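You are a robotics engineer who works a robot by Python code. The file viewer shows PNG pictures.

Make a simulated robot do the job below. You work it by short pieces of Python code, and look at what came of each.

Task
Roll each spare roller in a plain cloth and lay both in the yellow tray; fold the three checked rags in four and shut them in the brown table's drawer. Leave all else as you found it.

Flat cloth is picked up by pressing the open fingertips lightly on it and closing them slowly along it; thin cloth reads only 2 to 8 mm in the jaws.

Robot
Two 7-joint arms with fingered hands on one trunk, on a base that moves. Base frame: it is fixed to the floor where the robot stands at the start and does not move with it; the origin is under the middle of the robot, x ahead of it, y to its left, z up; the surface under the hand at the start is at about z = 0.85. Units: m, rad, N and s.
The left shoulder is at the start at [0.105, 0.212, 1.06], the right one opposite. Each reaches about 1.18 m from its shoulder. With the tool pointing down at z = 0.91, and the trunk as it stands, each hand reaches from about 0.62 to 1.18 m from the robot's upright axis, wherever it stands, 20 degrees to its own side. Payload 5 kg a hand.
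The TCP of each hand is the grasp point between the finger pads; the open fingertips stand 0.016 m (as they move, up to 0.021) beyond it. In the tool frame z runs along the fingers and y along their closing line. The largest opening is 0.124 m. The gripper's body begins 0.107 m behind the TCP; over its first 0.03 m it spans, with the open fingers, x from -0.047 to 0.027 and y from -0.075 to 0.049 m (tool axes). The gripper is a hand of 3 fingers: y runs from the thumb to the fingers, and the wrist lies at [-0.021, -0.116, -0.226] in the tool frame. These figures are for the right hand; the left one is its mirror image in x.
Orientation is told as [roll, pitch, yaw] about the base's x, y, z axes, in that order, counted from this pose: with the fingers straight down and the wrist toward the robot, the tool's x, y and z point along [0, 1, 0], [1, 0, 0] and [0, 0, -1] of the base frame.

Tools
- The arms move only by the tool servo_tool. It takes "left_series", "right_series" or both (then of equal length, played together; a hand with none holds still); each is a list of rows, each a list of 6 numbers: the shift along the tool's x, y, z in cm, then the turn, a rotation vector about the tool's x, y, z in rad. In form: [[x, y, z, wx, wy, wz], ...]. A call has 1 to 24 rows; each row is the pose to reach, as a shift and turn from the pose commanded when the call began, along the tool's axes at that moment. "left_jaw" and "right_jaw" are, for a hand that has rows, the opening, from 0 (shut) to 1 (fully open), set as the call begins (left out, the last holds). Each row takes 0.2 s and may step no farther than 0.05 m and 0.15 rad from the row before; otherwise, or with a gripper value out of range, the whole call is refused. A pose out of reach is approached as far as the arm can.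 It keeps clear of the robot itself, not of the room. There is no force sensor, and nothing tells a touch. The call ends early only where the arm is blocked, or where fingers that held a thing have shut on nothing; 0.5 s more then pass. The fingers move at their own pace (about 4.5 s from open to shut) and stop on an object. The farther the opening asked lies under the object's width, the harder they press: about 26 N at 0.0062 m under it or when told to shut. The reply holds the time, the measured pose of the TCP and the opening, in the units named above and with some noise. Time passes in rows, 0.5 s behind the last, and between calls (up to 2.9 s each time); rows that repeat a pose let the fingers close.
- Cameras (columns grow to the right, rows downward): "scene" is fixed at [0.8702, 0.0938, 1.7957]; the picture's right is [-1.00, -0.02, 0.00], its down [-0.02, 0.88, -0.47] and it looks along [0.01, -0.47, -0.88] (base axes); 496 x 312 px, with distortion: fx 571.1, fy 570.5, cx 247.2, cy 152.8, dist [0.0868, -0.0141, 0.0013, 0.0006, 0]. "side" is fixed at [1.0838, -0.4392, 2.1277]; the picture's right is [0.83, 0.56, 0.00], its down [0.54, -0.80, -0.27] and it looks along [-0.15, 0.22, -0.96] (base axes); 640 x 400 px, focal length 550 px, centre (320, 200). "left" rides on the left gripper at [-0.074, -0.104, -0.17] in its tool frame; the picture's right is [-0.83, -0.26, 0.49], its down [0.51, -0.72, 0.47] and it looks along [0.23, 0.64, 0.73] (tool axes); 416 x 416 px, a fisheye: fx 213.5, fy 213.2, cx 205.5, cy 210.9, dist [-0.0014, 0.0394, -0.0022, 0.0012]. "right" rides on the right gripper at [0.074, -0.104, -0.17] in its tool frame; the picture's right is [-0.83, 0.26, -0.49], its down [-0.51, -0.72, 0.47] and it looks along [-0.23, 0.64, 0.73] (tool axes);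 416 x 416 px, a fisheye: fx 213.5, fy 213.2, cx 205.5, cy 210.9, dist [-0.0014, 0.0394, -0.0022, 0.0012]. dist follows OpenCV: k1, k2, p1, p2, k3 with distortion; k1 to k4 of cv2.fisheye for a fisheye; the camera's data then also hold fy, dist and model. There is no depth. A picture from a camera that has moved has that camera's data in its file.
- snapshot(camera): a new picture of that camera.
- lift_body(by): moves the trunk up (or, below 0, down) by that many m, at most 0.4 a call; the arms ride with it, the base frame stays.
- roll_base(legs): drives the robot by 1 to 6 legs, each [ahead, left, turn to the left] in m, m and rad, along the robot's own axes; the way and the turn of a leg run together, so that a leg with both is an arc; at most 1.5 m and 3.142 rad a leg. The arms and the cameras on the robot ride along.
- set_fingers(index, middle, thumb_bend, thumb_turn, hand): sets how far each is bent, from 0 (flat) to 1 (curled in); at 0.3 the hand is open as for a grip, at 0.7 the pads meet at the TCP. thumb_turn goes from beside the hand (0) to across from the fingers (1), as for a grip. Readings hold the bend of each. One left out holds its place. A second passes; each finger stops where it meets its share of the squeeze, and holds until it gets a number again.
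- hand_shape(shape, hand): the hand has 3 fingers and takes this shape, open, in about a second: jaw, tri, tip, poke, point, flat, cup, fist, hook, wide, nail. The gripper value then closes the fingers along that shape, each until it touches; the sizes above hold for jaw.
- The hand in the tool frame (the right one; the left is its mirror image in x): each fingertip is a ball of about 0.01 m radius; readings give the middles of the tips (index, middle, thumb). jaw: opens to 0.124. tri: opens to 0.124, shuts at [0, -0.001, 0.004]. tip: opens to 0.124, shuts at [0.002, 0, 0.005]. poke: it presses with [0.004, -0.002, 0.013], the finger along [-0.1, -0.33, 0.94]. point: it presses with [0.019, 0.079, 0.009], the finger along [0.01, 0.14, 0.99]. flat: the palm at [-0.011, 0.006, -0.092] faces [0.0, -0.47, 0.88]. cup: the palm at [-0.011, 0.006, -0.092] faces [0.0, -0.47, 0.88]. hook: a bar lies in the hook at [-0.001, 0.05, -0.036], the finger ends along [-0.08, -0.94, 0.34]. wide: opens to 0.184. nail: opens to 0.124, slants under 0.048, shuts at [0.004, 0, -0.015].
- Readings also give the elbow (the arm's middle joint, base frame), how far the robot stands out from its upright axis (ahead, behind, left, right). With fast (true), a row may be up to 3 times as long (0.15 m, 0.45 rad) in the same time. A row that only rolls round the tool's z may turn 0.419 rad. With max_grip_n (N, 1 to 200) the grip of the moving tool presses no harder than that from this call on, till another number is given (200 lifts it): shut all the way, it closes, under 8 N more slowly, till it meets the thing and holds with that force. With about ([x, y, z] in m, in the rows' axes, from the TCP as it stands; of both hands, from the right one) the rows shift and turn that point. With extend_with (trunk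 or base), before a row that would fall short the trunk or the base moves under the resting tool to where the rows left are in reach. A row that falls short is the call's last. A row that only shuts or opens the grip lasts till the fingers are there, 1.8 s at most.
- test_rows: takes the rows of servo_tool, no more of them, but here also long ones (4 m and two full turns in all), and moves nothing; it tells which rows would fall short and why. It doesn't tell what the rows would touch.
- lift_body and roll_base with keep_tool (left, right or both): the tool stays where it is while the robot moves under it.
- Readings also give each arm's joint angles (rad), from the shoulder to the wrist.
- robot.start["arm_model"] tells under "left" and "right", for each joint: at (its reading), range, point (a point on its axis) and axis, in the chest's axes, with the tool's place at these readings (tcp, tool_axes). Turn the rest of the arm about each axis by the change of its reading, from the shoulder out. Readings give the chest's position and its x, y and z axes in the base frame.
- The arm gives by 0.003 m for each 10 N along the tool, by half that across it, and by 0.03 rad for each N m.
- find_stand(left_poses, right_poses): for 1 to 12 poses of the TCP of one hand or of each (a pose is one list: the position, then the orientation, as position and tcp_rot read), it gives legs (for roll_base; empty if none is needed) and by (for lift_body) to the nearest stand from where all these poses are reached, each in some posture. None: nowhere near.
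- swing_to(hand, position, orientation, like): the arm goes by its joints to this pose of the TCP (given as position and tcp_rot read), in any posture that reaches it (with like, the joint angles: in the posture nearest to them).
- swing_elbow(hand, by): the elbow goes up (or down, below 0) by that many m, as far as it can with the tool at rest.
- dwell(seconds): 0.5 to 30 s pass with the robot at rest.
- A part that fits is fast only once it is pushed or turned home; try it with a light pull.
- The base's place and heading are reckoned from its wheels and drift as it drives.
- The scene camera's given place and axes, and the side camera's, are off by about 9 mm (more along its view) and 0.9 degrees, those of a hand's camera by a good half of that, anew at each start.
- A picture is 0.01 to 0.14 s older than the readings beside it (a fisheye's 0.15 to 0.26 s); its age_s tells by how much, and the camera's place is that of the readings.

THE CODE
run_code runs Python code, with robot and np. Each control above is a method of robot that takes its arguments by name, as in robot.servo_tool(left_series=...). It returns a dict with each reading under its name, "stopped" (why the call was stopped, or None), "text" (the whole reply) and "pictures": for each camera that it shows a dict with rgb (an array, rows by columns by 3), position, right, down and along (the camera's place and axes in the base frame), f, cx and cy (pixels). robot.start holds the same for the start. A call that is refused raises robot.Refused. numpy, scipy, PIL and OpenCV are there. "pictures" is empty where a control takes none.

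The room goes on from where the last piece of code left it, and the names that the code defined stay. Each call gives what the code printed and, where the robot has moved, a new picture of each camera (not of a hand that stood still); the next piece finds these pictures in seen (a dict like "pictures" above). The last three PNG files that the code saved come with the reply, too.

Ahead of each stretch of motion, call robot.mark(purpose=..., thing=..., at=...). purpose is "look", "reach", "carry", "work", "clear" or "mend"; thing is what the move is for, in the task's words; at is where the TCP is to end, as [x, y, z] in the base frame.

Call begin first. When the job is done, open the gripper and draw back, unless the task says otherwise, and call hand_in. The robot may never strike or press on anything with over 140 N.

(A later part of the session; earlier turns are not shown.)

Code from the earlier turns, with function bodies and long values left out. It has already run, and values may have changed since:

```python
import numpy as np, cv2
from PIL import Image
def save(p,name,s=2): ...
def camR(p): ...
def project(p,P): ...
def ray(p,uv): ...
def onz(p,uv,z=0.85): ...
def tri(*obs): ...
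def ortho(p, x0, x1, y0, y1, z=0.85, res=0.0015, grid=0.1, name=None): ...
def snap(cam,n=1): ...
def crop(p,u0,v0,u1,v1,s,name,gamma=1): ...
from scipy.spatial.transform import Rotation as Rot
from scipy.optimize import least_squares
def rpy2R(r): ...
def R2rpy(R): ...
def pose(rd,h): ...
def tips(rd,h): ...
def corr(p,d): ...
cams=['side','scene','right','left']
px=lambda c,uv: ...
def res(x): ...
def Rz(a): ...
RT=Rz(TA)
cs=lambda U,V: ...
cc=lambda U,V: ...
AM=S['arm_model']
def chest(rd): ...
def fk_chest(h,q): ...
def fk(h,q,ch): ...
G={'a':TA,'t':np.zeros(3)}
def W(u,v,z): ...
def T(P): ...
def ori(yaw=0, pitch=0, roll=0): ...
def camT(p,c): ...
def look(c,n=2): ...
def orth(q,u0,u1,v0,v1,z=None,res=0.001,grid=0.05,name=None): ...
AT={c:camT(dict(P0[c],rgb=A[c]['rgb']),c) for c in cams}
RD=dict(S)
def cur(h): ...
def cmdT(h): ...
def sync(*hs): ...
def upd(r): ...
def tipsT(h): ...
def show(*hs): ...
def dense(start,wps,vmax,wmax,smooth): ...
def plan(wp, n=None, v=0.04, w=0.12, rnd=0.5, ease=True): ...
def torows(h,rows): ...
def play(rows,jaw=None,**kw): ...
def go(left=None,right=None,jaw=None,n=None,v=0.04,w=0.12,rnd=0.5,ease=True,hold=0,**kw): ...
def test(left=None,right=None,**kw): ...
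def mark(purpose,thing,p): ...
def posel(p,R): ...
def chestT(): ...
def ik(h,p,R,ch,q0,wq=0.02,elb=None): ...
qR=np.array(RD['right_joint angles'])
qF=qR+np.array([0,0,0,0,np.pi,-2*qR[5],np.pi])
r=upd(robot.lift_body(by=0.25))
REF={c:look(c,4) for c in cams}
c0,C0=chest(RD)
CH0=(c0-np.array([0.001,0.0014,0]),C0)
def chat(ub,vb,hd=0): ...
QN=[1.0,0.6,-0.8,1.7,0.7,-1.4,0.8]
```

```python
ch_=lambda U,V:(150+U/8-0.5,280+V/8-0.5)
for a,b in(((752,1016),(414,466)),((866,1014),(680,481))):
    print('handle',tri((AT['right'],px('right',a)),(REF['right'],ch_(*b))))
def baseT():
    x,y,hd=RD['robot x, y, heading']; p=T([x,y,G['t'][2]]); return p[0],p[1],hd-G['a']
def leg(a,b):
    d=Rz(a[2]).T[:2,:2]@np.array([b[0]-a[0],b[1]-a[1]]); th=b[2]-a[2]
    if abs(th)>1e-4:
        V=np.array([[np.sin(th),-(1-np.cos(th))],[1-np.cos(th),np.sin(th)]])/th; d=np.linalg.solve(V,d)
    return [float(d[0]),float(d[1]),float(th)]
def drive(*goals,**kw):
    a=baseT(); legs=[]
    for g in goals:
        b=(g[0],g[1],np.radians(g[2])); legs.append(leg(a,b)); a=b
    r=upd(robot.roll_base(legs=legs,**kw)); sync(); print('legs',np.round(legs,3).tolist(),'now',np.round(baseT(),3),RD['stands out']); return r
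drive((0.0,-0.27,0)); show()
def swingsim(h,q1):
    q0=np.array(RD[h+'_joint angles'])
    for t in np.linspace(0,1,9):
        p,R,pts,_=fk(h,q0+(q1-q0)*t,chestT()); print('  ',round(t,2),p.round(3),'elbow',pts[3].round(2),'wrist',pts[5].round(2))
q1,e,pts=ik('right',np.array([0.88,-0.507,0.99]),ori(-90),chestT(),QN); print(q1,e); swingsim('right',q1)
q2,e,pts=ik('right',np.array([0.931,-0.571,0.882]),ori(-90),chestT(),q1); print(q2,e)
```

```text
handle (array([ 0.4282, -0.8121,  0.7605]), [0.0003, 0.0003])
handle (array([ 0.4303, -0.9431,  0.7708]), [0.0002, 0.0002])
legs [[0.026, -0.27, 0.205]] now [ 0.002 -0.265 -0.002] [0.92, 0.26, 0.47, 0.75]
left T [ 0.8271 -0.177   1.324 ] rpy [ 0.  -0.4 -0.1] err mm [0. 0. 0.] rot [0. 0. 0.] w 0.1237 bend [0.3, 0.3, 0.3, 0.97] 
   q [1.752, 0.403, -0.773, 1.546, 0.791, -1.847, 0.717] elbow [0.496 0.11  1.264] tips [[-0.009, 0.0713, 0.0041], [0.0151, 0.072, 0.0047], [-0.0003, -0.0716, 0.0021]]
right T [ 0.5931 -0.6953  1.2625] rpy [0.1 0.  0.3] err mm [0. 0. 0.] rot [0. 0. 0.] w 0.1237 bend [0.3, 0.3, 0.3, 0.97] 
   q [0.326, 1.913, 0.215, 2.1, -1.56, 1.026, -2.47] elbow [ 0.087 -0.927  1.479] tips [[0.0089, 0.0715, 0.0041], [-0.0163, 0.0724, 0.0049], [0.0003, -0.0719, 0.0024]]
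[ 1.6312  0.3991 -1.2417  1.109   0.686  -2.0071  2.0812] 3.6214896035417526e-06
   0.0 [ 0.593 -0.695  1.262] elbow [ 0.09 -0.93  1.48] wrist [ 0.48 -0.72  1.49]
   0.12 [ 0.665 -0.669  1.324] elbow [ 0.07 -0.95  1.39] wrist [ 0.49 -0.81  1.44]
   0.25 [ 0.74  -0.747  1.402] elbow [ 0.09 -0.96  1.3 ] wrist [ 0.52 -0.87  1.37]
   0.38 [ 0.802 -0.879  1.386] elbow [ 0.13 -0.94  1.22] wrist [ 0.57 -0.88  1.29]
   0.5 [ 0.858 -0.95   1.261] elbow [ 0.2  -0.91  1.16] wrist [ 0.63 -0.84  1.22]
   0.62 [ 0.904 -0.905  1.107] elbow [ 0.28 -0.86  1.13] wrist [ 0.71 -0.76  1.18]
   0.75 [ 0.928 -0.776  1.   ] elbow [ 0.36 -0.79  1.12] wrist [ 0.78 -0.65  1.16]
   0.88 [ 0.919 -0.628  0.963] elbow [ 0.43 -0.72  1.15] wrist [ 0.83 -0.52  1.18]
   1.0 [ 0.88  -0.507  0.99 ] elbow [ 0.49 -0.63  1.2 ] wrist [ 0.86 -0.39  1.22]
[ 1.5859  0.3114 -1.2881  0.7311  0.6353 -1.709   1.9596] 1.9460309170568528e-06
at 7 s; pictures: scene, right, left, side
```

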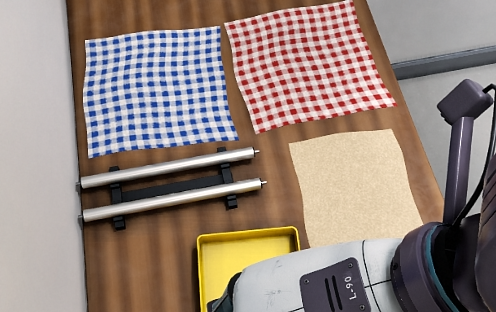

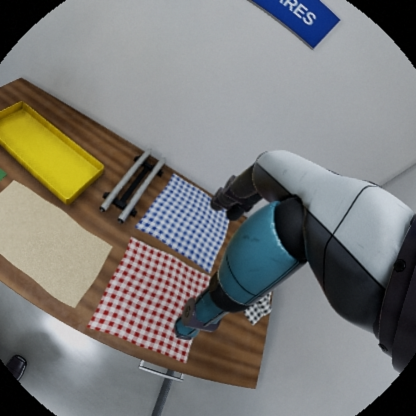

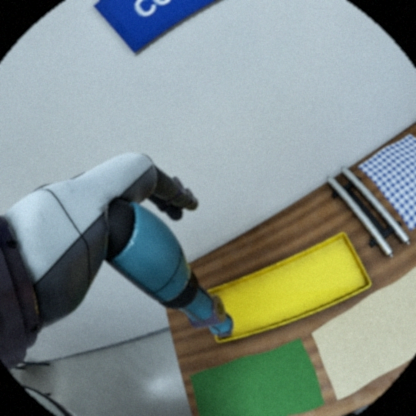

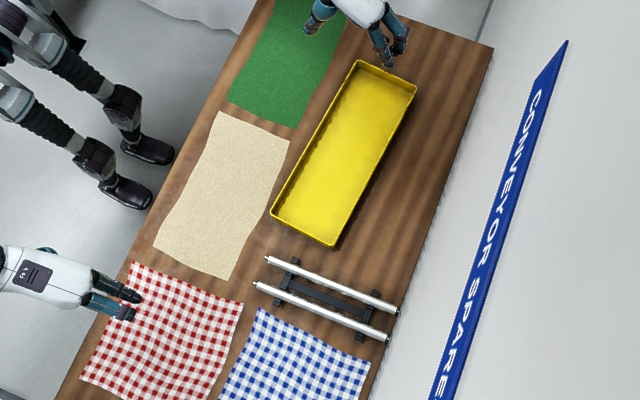

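```python
Lk={c:look(c,3) for c in ['right','left','side']}
crop(Lk['right'],200,250,320,400,8,'c1.png')
def register(q,ref,u0,u1,v0,v1,res=0.002,extra=None):
    # rigid shift that maps the hand camera's map onto the reference map (cloth edges and checks)
    a=orth(ref,u0,u1,v0,v1,res=res,grid=0); b=orth(q,u0,u1,v0,v1,res=res,grid=0)
    f=lambda im:(lambda g:cv2.GaussianBlur(g,(0,0),1.5)-cv2.GaussianBlur(g,(0,0),8))(np.log(im.astype(np.float32).mean(2)+20))
    m=((a.sum(2)>0)&(b.sum(2)>0)).astype(np.uint8); m=cv2.erode(m,np.ones((15,15),np.uint8))
    M=np.eye(2,3,dtype=np.float32)
    cc,M=cv2.findTransformECC(f(a),f(b),M,cv2.MOTION_EUCLIDEAN,(3,200,1e-6),m,1)
    c=np.array([a.shape[1]/2,a.shape[0]/2,1]); d=M@c-c[:2]
    return dict(cc=round(cc,2),at=((u0+u1)/2,(v0+v1)/2),du=round(float(-d[1]*res),4),dv=round(float(-d[0]*res),4),deg=round(float(-np.degrees(np.arctan2(M[1,0],M[0,0]))),2))
for c,box in(('right',(0.48,0.73,-0.75,-0.19)),('left',(0.48,0.73,-0.4,0.12))):
    print(c,register(Lk[c],REF['side'],*box))
print('before',register(REF['right'],REF['side'],0.48,0.73,-0.68,-0.19),register(REF['left'],REF['side'],0.48,0.73,-0.4,0.12))
orth(Lk['right'],0.3,1.2,-1.25,0.0,name='o_right.png',grid=0.1,res=0.001)
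```

```text
right {'cc': 0.97, 'at': (0.605, -0.47), 'du': 0.0026, 'dv': 0.0023, 'deg': -0.27}
left {'cc': 0.64, 'at': (0.605, -0.14), 'du': 0.0135, 'dv': 0.0019, 'deg': -3.41}
before {'cc': 0.97, 'at': (0.605, -0.43500000000000005), 'du': 0.0007, 'dv': -0.0002, 'deg': -0.11} {'cc': 0.85, 'at': (0.605, -0.14), 'du': 0.0043, 'dv': 0.0018, 'deg': -0.08}
at 7 s; pictures: c1.png, o_right.png
```

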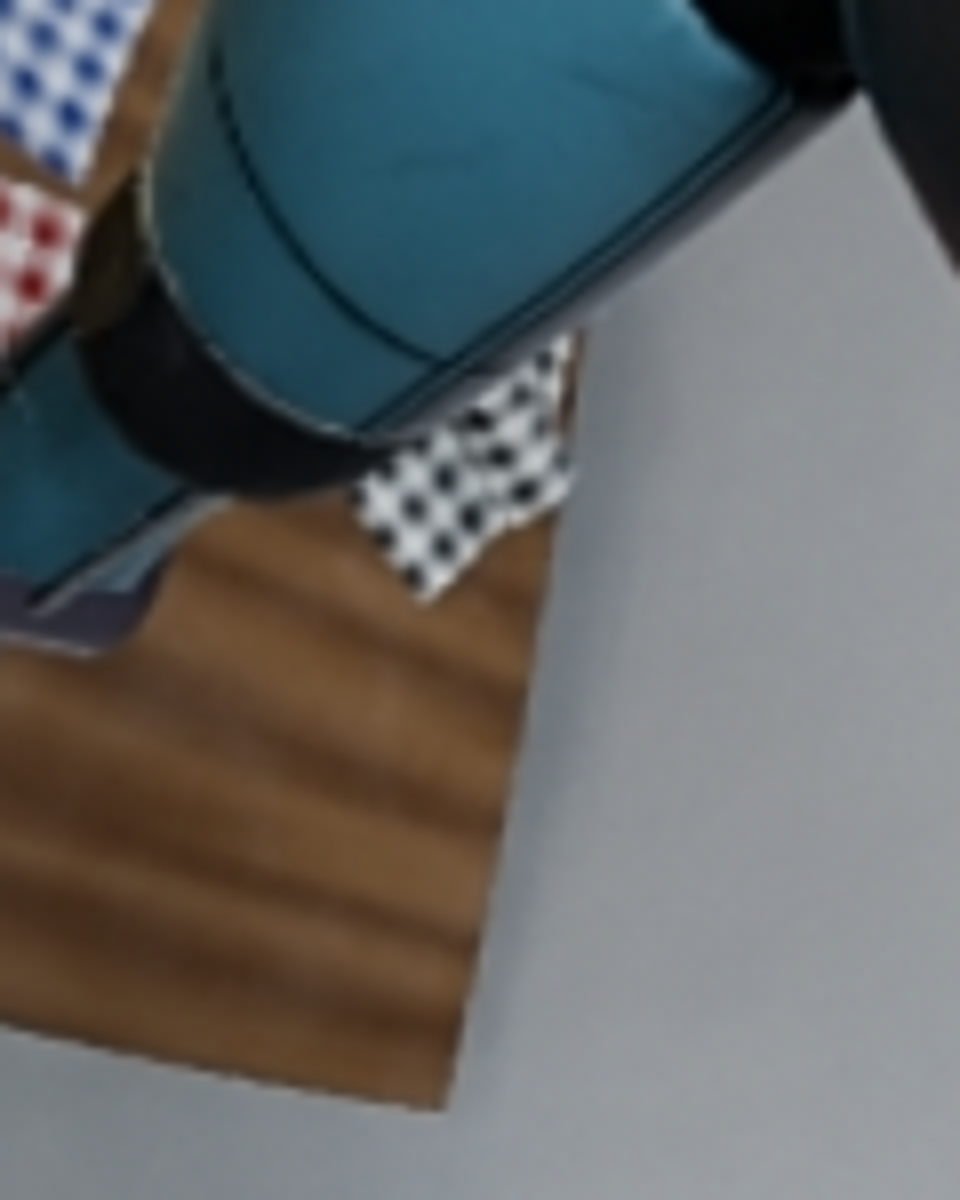

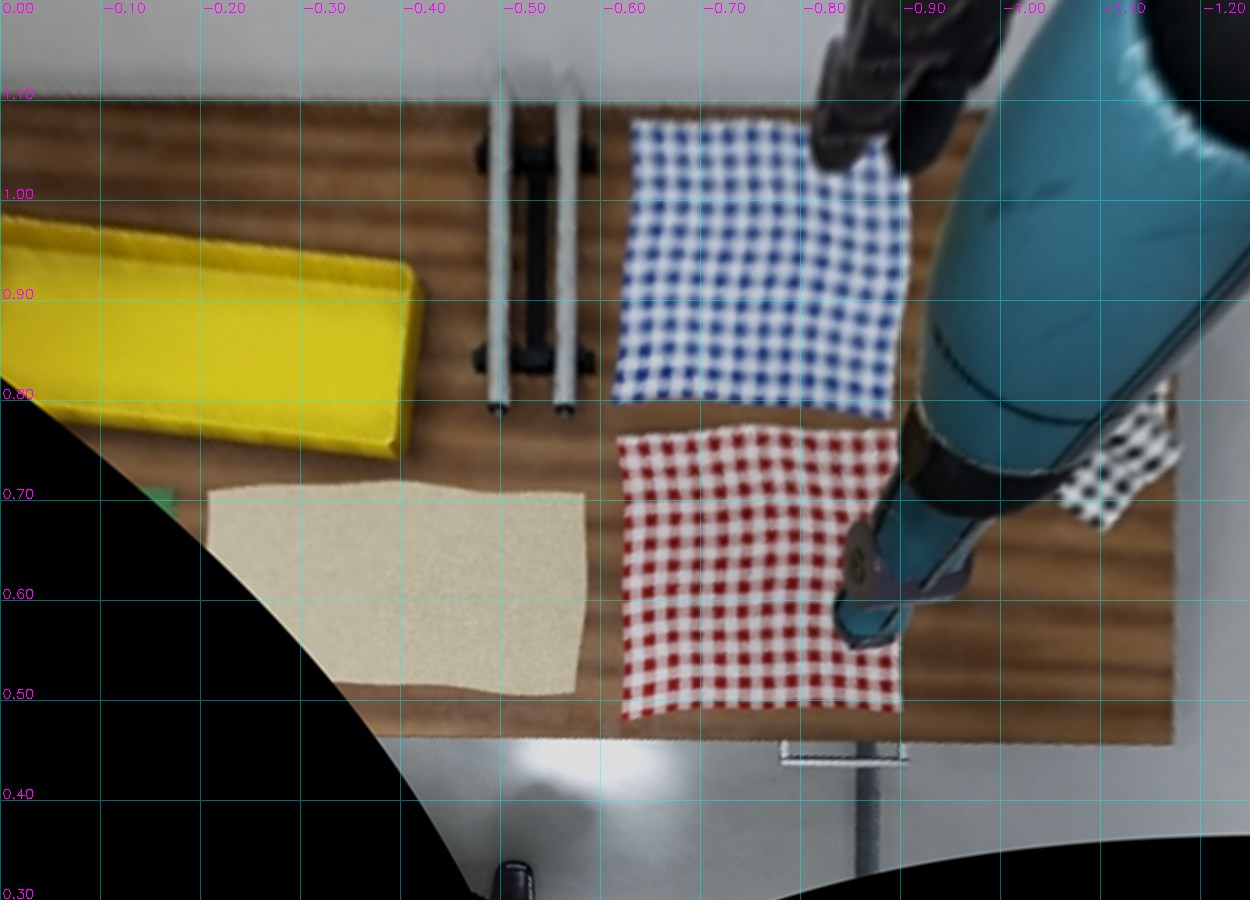

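```python
G['t']=G['t']+RT@np.array([0.002,0.0025,0])
def swing(h,p,R,like=None):
    pl=posel(p,R); kw={} if like is None else {'like':[float(a) for a in like]}
    r=upd(robot.swing_to(hand=h,position=pl[:3],orientation=pl[3:],**kw)); sync(h); return r
pt=np.array([0.85,-0.54,1.0])
q1,e,pts=ik('right',pt,ori(-60),chestT(),QN); print(q1,e); swingsim('right',q1)
mark('reach','spare roller',[0.931,-0.507,0.882])
try:
    r=swing('right',pt,ori(-60),q1); print(r['clock']); show('right')
except robot.Refused as ex: print('refused',ex)
```

```text
[ 1.314   0.4803 -0.7659  1.465   0.2576 -1.9343  1.4378] 6.497819707148922e-07
   0.0 [ 0.591 -0.697  1.262] elbow [ 0.09 -0.93  1.48] wrist [ 0.48 -0.72  1.49]
   0.12 [ 0.652 -0.65   1.323] elbow [ 0.07 -0.95  1.4 ] wrist [ 0.48 -0.79  1.45]
   0.25 [ 0.709 -0.689  1.418] elbow [ 0.08 -0.96  1.31] wrist [ 0.5  -0.83  1.4 ]
   0.38 [ 0.753 -0.801  1.455] elbow [ 0.11 -0.95  1.23] wrist [ 0.53 -0.85  1.34]
   0.5 [ 0.793 -0.906  1.389] elbow [ 0.16 -0.92  1.16] wrist [ 0.58 -0.83  1.28]
   0.62 [ 0.835 -0.927  1.254] elbow [ 0.22 -0.88  1.11] wrist [ 0.64 -0.77  1.23]
   0.75 [ 0.869 -0.847  1.117] elbow [ 0.29 -0.82  1.08] wrist [ 0.69 -0.69  1.21]
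   0.88 [ 0.877 -0.7    1.029] elbow [ 0.36 -0.76  1.07] wrist [ 0.74 -0.58  1.21]
   1.0 [ 0.85 -0.54  1.  ] elbow [ 0.42 -0.68  1.09] wrist [ 0.77 -0.45  1.23]
13.5
right T [ 0.8505 -0.54    1.0003] rpy [  0.2   0.1 -59.8] err mm [0. 0. 0.] rot [0. 0. 0.] w 0.1238 bend [0.3, 0.3, 0.3, 0.97] 
   q [1.299, 0.469, -0.737, 1.466, 0.232, -1.934, 1.417] elbow [ 0.419 -0.676  1.081] tips [[0.0089, 0.0715, 0.0041], [-0.0163, 0.0724, 0.0049], [0.0003, -0.0719, 0.0024]]
at 14 s; pictures: scene, right, side
```

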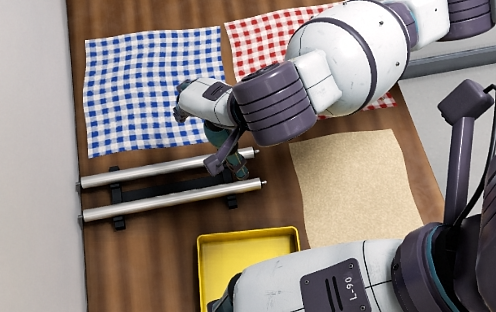

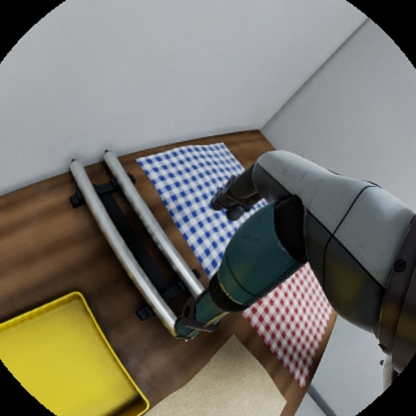

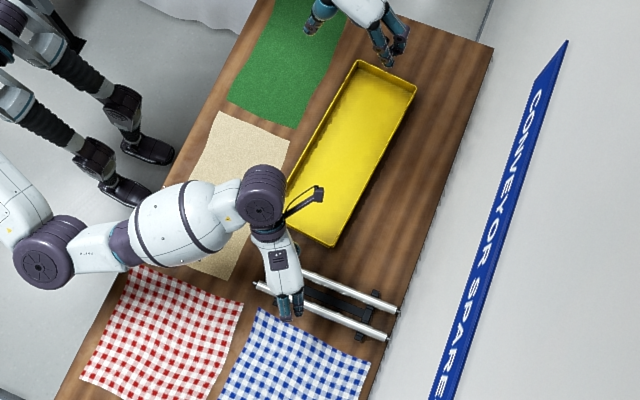

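```python
def overlay(q,lines,name,s=3,box=None,gamma=1):
    im=(255*(q['rgb']/255.)**gamma).astype(np.uint8); u0,v0=0,0
    if box: u0,v0,u1,v1=box; im=im[v0:v1,u0:u1]
    im=cv2.resize(im,None,fx=s,fy=s,interpolation=cv2.INTER_CUBIC)
    for L in lines:
        L=np.atleast_2d(np.array(L,float))
        if len(L)==1:
            uv=(project(q,L)[0]+0.5-[u0,v0])*s; cv2.drawMarker(im,tuple(int(a) for a in uv),(255,0,255),cv2.MARKER_CROSS,14,1); continue
        P=np.concatenate([np.linspace(a,b,20) for a,b in zip(L[:-1],L[1:])]); uv=project(q,P); uv=uv[uv[:,0]>-9000]
        if len(uv)>1: cv2.polylines(im,[((uv+0.5-[u0,v0])*s).round().astype(np.int32)],False,(255,0,255),1,cv2.LINE_AA)
    Image.fromarray(im).save(name)
mv=dict(right=[([0.91,-0.512,0.965],ori(-80)),([0.931,-0.507,0.915],ori(-90))],left=[([0.68,-0.11,1.16],ori(-5)),([0.56,-0.05,1.03],ori(-10))])
r=test(**mv,n=15)
if 'fall short' not in r['text']:
    go(**mv,n=15,jaw={'right':0.040,'left':0.05}); show()
    q=look('right'); overlay(q,[[(0.775,-0.507,0.877),(1.087,-0.507,0.877)],[(0.775,-0.571,0.877),(1.087,-0.571,0.877)]]+[[t] for t in tipsT('right')],'c1.png')
```

```text
15 rows: every row is in reach
left fingertips at the last pose, as now bent (base frame): [[0.631, 0.063, 1.026], [0.631, 0.088, 1.025], [0.488, 0.068, 1.028]]
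right fingertips at the last pose, as now bent (base frame): [[1.04, -0.37, 0.911], [1.015, -0.376, 0.91], [1.002, -0.231, 0.912]]
left T [ 0.56   -0.0497  1.0306] rpy [ -0.2   0.1 -10.1] err mm [0.  0.3 0.6] rot [-0.003  0.002 -0.001] w 0.0495 bend [0.54, 0.54, 0.54, 1.0] 
   q [1.009, 1.07, -0.688, 2.379, 0.829, -1.456, 0.862] elbow [0.222 0.352 1.132] tips [[-0.008, 0.0342, 0.0052], [0.0141, 0.0335, 0.0059], [-0.0004, -0.0358, 0.0042]]
right T [ 0.9308 -0.508   0.9147] rpy [ -0.3   0.  -89.9] err mm [-0.2 -1.  -0.3] rot [-0.     0.005  0.002] w 0.0401 bend [0.57, 0.57, 0.57, 1.0] 
   q [1.456, 0.133, -0.717, 0.733, 0.061, -1.861, 1.787] elbow [ 0.487 -0.521  1.124] tips [[0.0079, 0.0309, 0.0058], [-0.0147, 0.0299, 0.0052], [0.0002, -0.0313, 0.0036]]
at 17 s; pictures: scene, right, left, side, c1.png
```

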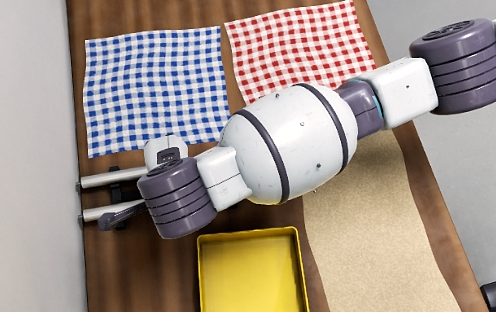

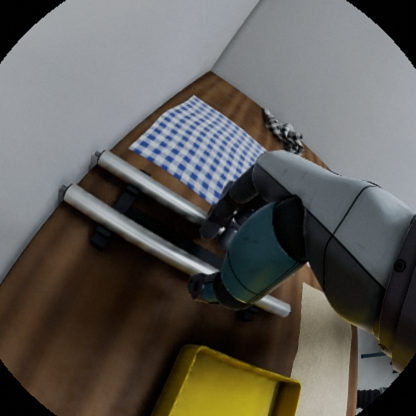

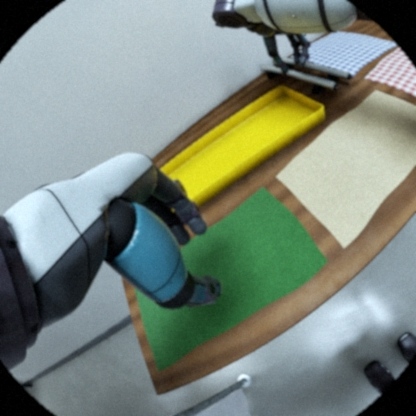

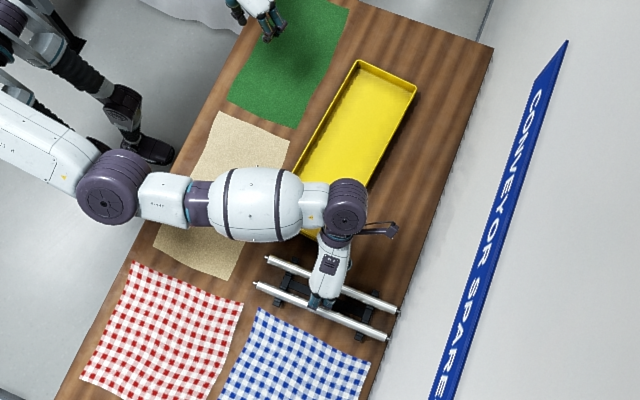

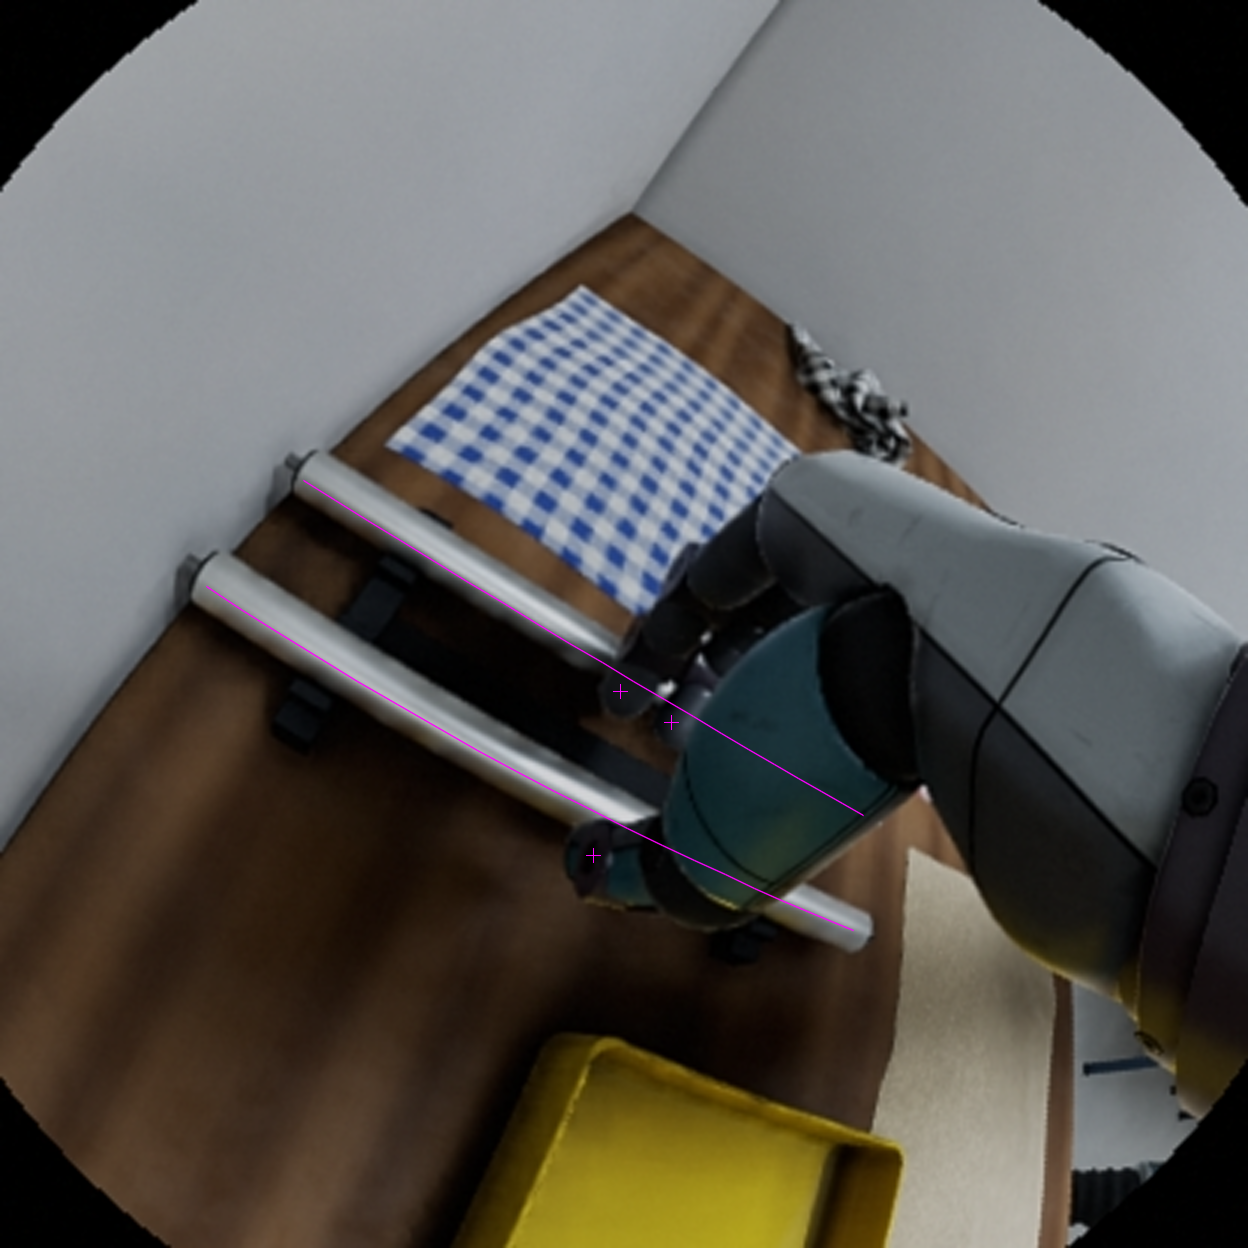

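```python
go(right=[([0.931,-0.508,0.8795],ori(-90))],v=0.02); show('right')
go(right=[([0.931,-0.508,0.8795],None)],n=1,jaw=0.0); show('right')
q=look('right'); overlay(q,[[t] for t in tipsT('right')],'c1.png',s=6,box=(130,170,310,350),gamma=0.6)
```

```text
right T [ 0.9303 -0.5079  0.8792] rpy [ -0.4  -0.2 -90. ] err mm [-0.7  0.1 -0.3] rot [-0.004  0.007  0.   ] w 0.0398 bend [0.57, 0.58, 0.57, 1.0] 
   q [1.438, 0.112, -0.717, 0.668, 0.045, -1.798, 1.805] elbow [ 0.484 -0.511  1.116] tips [[0.0079, 0.0309, 0.0058], [-0.0137, 0.0282, 0.0036], [0.0002, -0.0313, 0.0036]]
right T [ 0.9309 -0.5083  0.8782] rpy [ -0.3   0.  -89.8] err mm [-0.1 -0.3 -1.3] rot [-0.     0.005  0.003] w 0.0131 bend [0.67, 0.66, 0.65, 1.0] 
   q [1.436, 0.113, -0.716, 0.672, 0.047, -1.796, 1.805] elbow [ 0.483 -0.512  1.116] tips [[0.0079, 0.0148, 0.0046], [-0.0141, 0.0162, 0.0053], [0.0014, -0.0163, 0.0029]]
at 20 s; pictures: scene, right, side, c1.png
```

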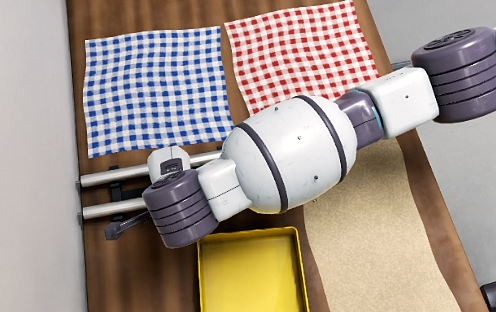

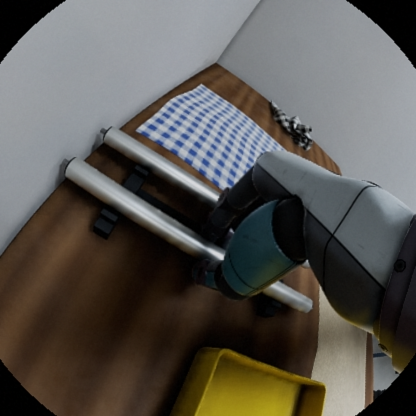

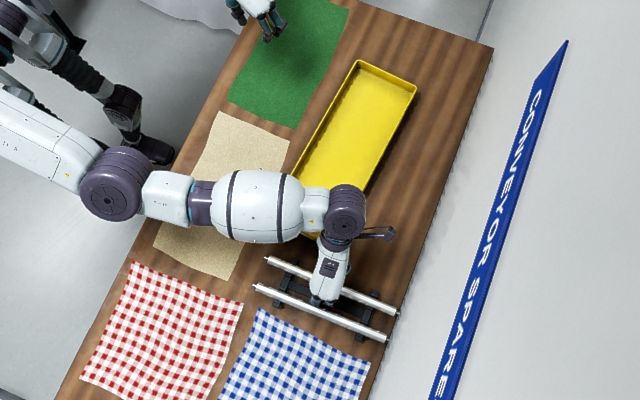

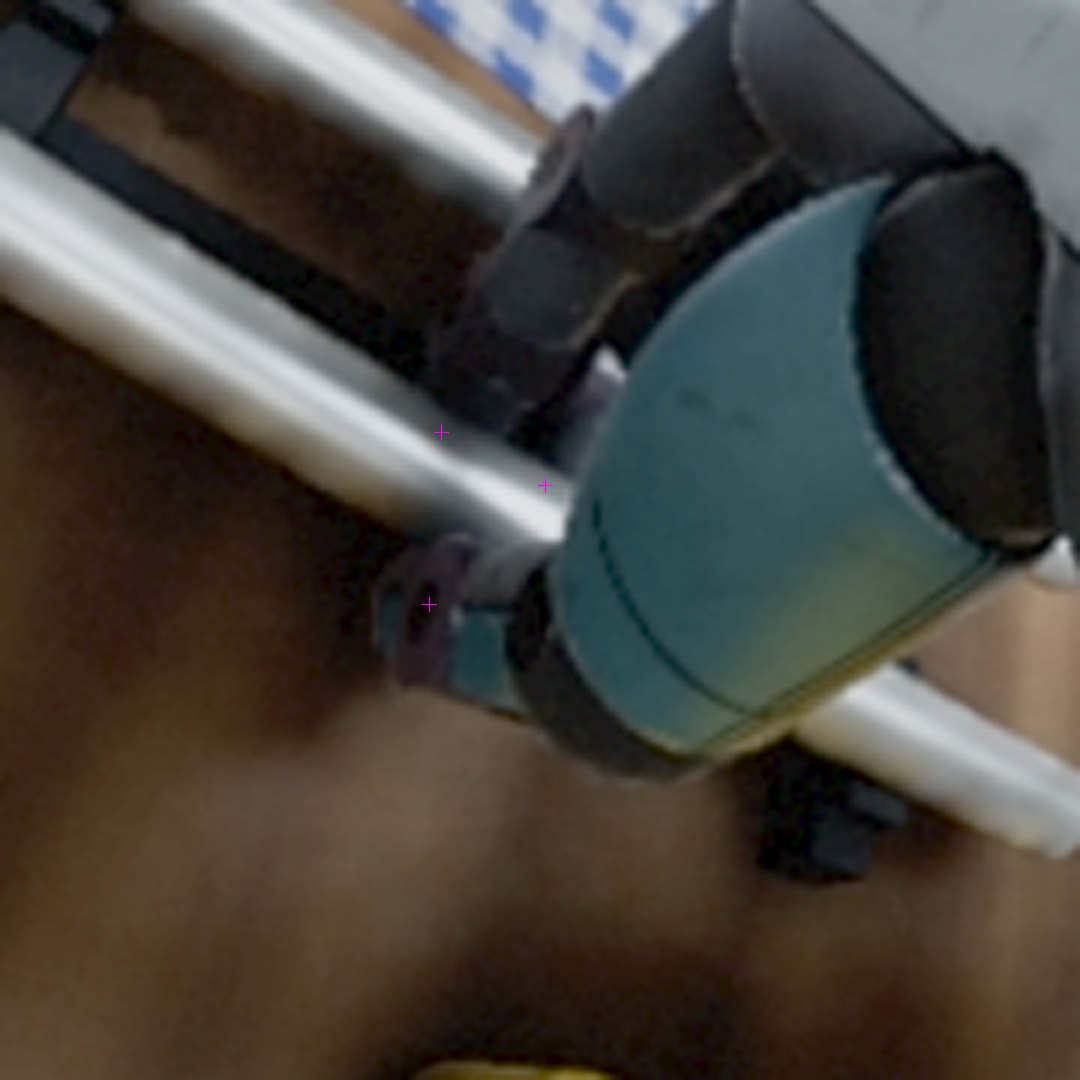

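```python
mark('carry','spare roller',[0.597,-0.398,0.868])
mv=dict(right=[([0.924,-0.508,0.91],ori(-90)),([0.87,-0.50,0.955],ori(-82)),([0.66,-0.42,0.95],ori(-12)),([0.597,-0.398,0.895],ori(0))])
r=test(**mv,v=0.03,w=0.11)
if 'fall short' not in r['text']:
    go(**mv,v=0.03,w=0.11); show('right')
    Lk={c:look(c,2) for c in cams}
    overlay(Lk['right'],[[(0.597,-0.398-0.156,0.893),(0.597,-0.398+0.156,0.893)]]+[[t] for t in tipsT('right')],'c1.png')
    overlay(Lk['left'],[[(0.597,-0.398-0.156,0.893),(0.597,-0.398+0.156,0.893)]]+[[t] for t in tipsT('right')],'c2.png',s=7,box=(266,70,416,250))
    orth(Lk['side'],0.45,0.8,-0.65,-0.15,z=0.893,res=0.0005,name='o_side.png')
```

```text
19 rows: every row is in reach
right fingertips at the last pose, as now bent (base frame): [[0.68, -0.252, 0.89], [0.686, -0.274, 0.89], [0.65, -0.265, 0.892]]
right T [ 0.5961 -0.3974  0.8944] rpy [-0.2  0.2 -0.3] err mm [-0.9  0.6 -0.6] rot [-0.004  0.003 -0.006] w 0.0124 bend [0.67, 0.66, 0.65, 1.0] 
   q [1.133, 0.852, -1.145, 2.21, 0.457, -1.468, 1.213] elbow [ 0.298 -0.819  1.083] tips [[0.0079, 0.0148, 0.0046], [-0.0155, 0.0152, 0.0048], [0.0004, -0.0173, 0.0027]]
at 24 s; pictures: scene, right, side, c1.png, c2.png, o_side.png
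```

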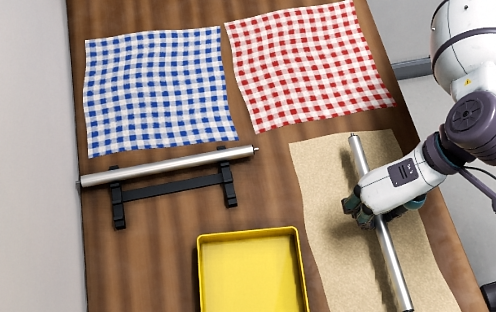

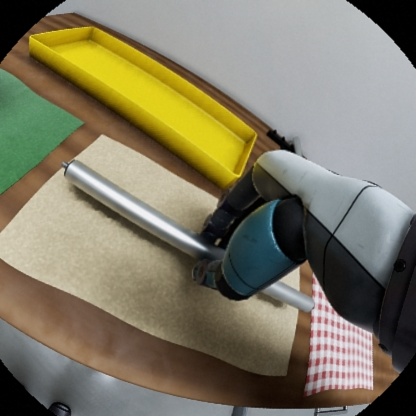

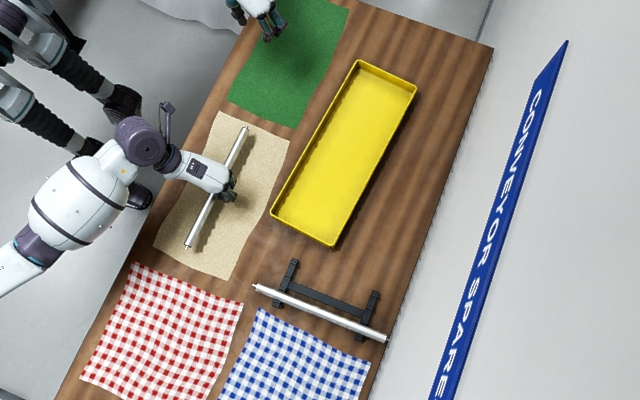

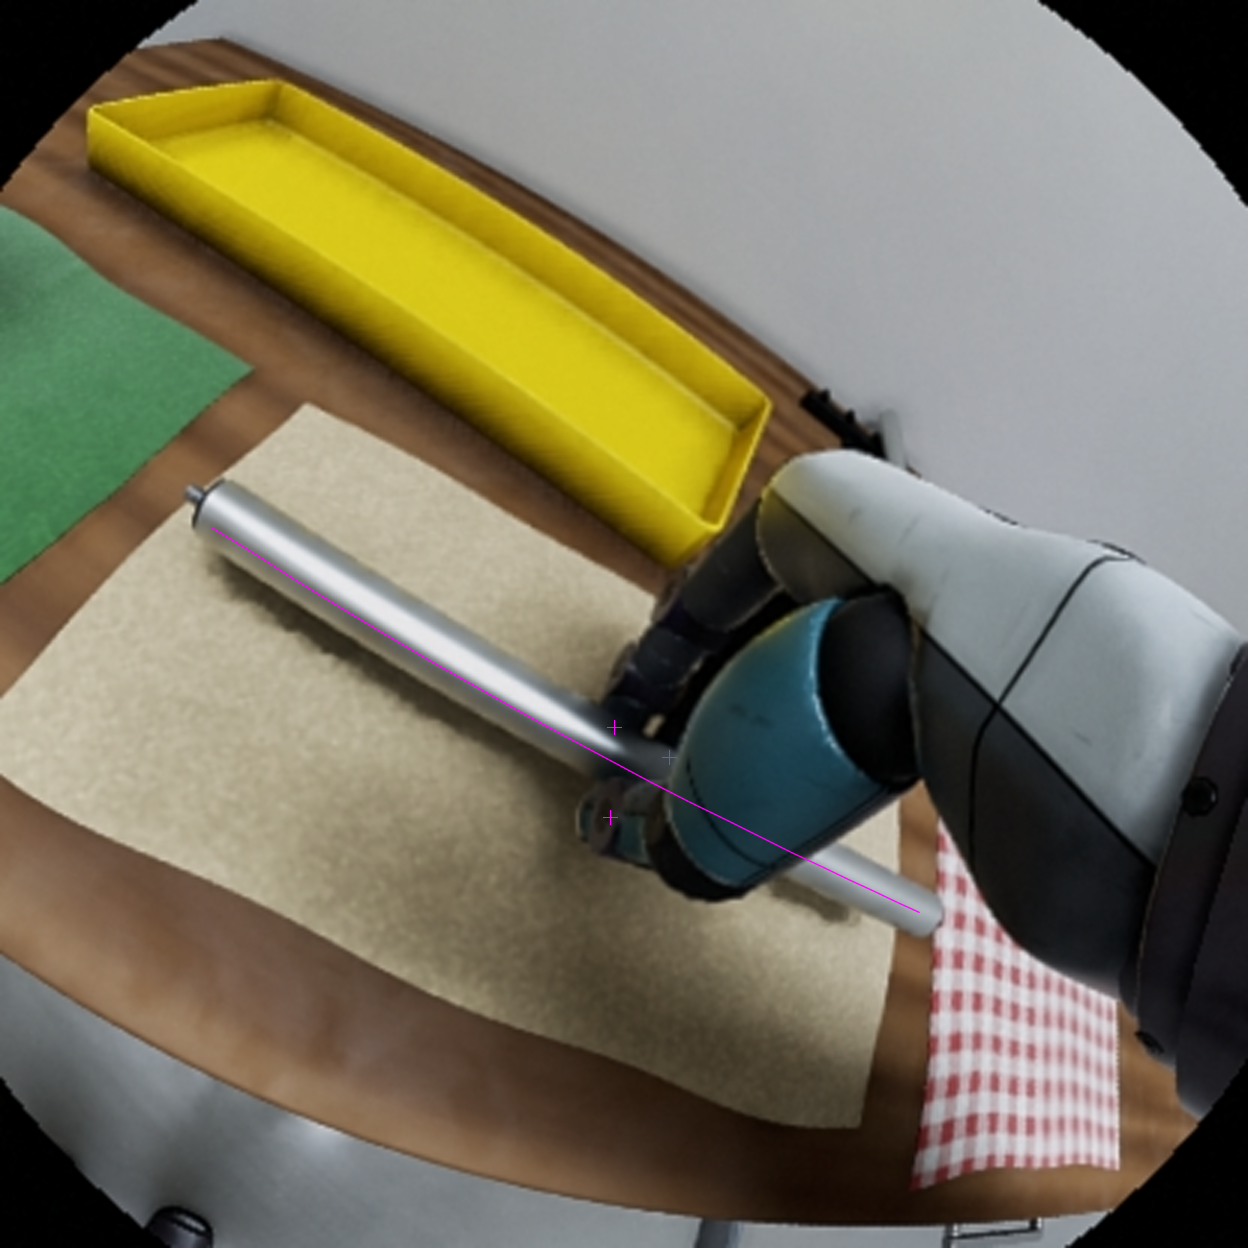

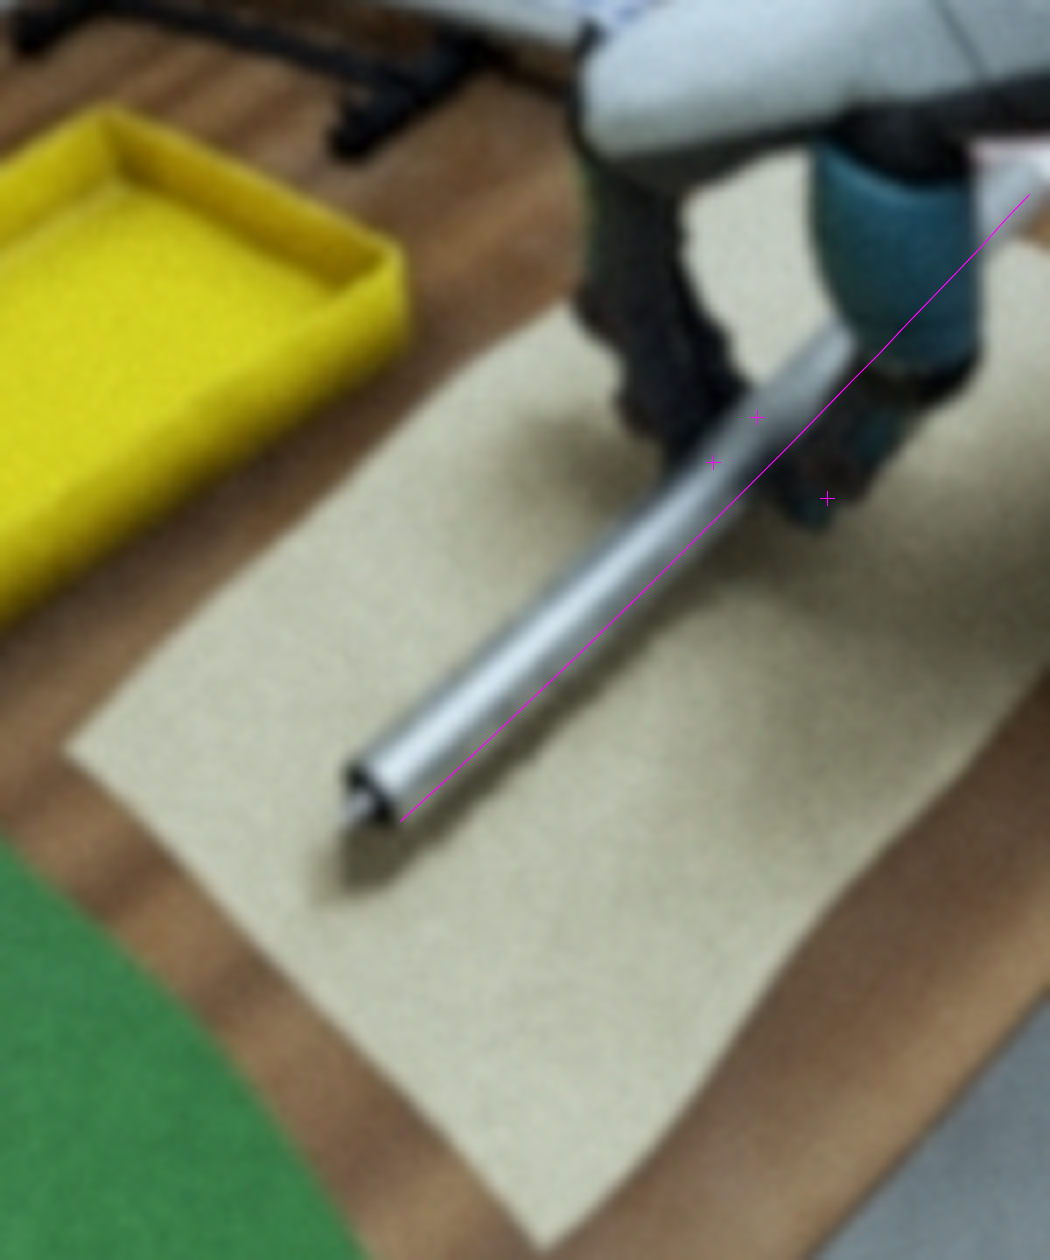

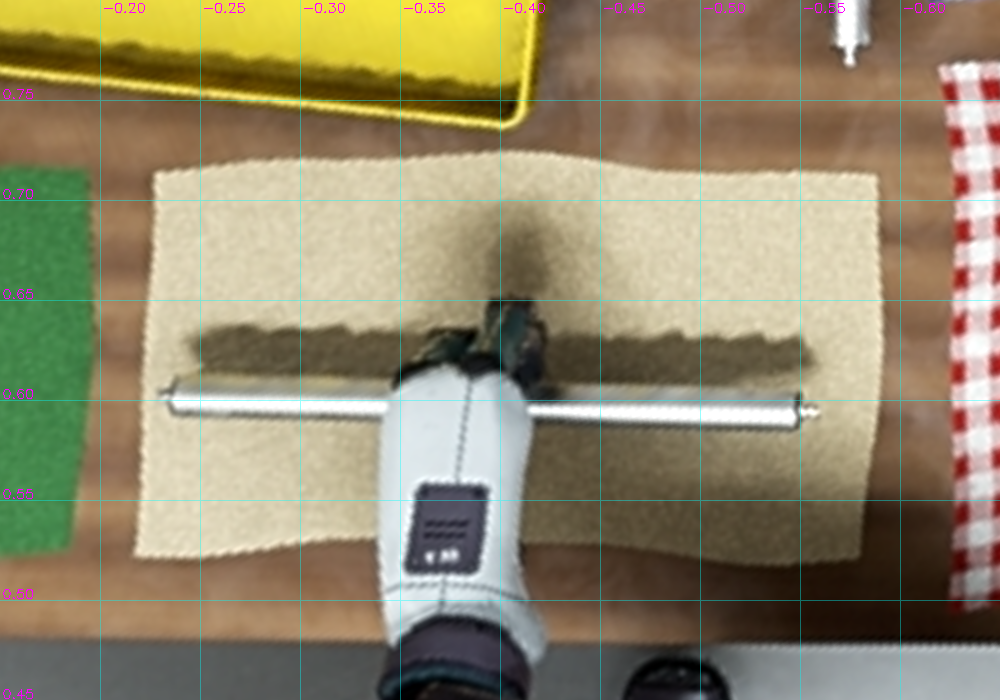

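```python
print(tri((Lk['right'],px('right',(190,490))),(Lk['left'],(266+347/7-.5,70+818/7-.5)),(Lk['side'],project(Lk['side'],[0.603,-0.228,0.893])[0])))
go(right=[([0.596,-0.401,0.8685],ori(1.3))],v=0.015); show('right')
go(right=[([0.596,-0.401,0.8685],None)],n=1,jaw=0.024); show('right')
Lk={c:look(c,2) for c in cams}
overlay(Lk['right'],[[t] for t in tipsT('right')],'c1.png',s=6,box=(130,170,310,350),gamma=0.6)
overlay(Lk['left'],[[t] for t in tipsT('right')],'c2.png',s=7,box=(266,70,416,250),gamma=0.7)
orth(Lk['side'],0.45,0.8,-0.65,-0.15,z=0.863,res=0.0005,name='o_side.png')
```

```text
(array([ 0.6034, -0.2302,  0.898 ]), [0.0021, 0.0017, 0.0012])
right T [ 0.5957 -0.4005  0.8685] rpy [-0.2  0.3  0.8] err mm [-0.3  0.5  0. ] rot [-0.004  0.005 -0.008] w 0.0124 bend [0.67, 0.66, 0.65, 1.0] 
   q [1.108, 0.86, -1.173, 2.18, 0.429, -1.407, 1.204] elbow [ 0.29  -0.822  1.079] tips [[0.0079, 0.0148, 0.0046], [-0.0155, 0.0152, 0.0048], [0.0004, -0.0173, 0.0027]]
right T [ 0.5956 -0.4005  0.8687] rpy [-0.2  0.3  0.8] err mm [-0.4  0.5  0.2] rot [-0.004  0.005 -0.008] w 0.0238 bend [0.61, 0.62, 0.63, 1.0] 
   q [1.108, 0.86, -1.171, 2.18, 0.429, -1.407, 1.204] elbow [ 0.29  -0.822  1.079] tips [[0.0093, 0.0234, 0.0047], [-0.0148, 0.0219, 0.0046], [-0.0004, -0.0233, 0.0035]]
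at 27 s; pictures: scene, right, side, c1.png, c2.png, o_side.png
```

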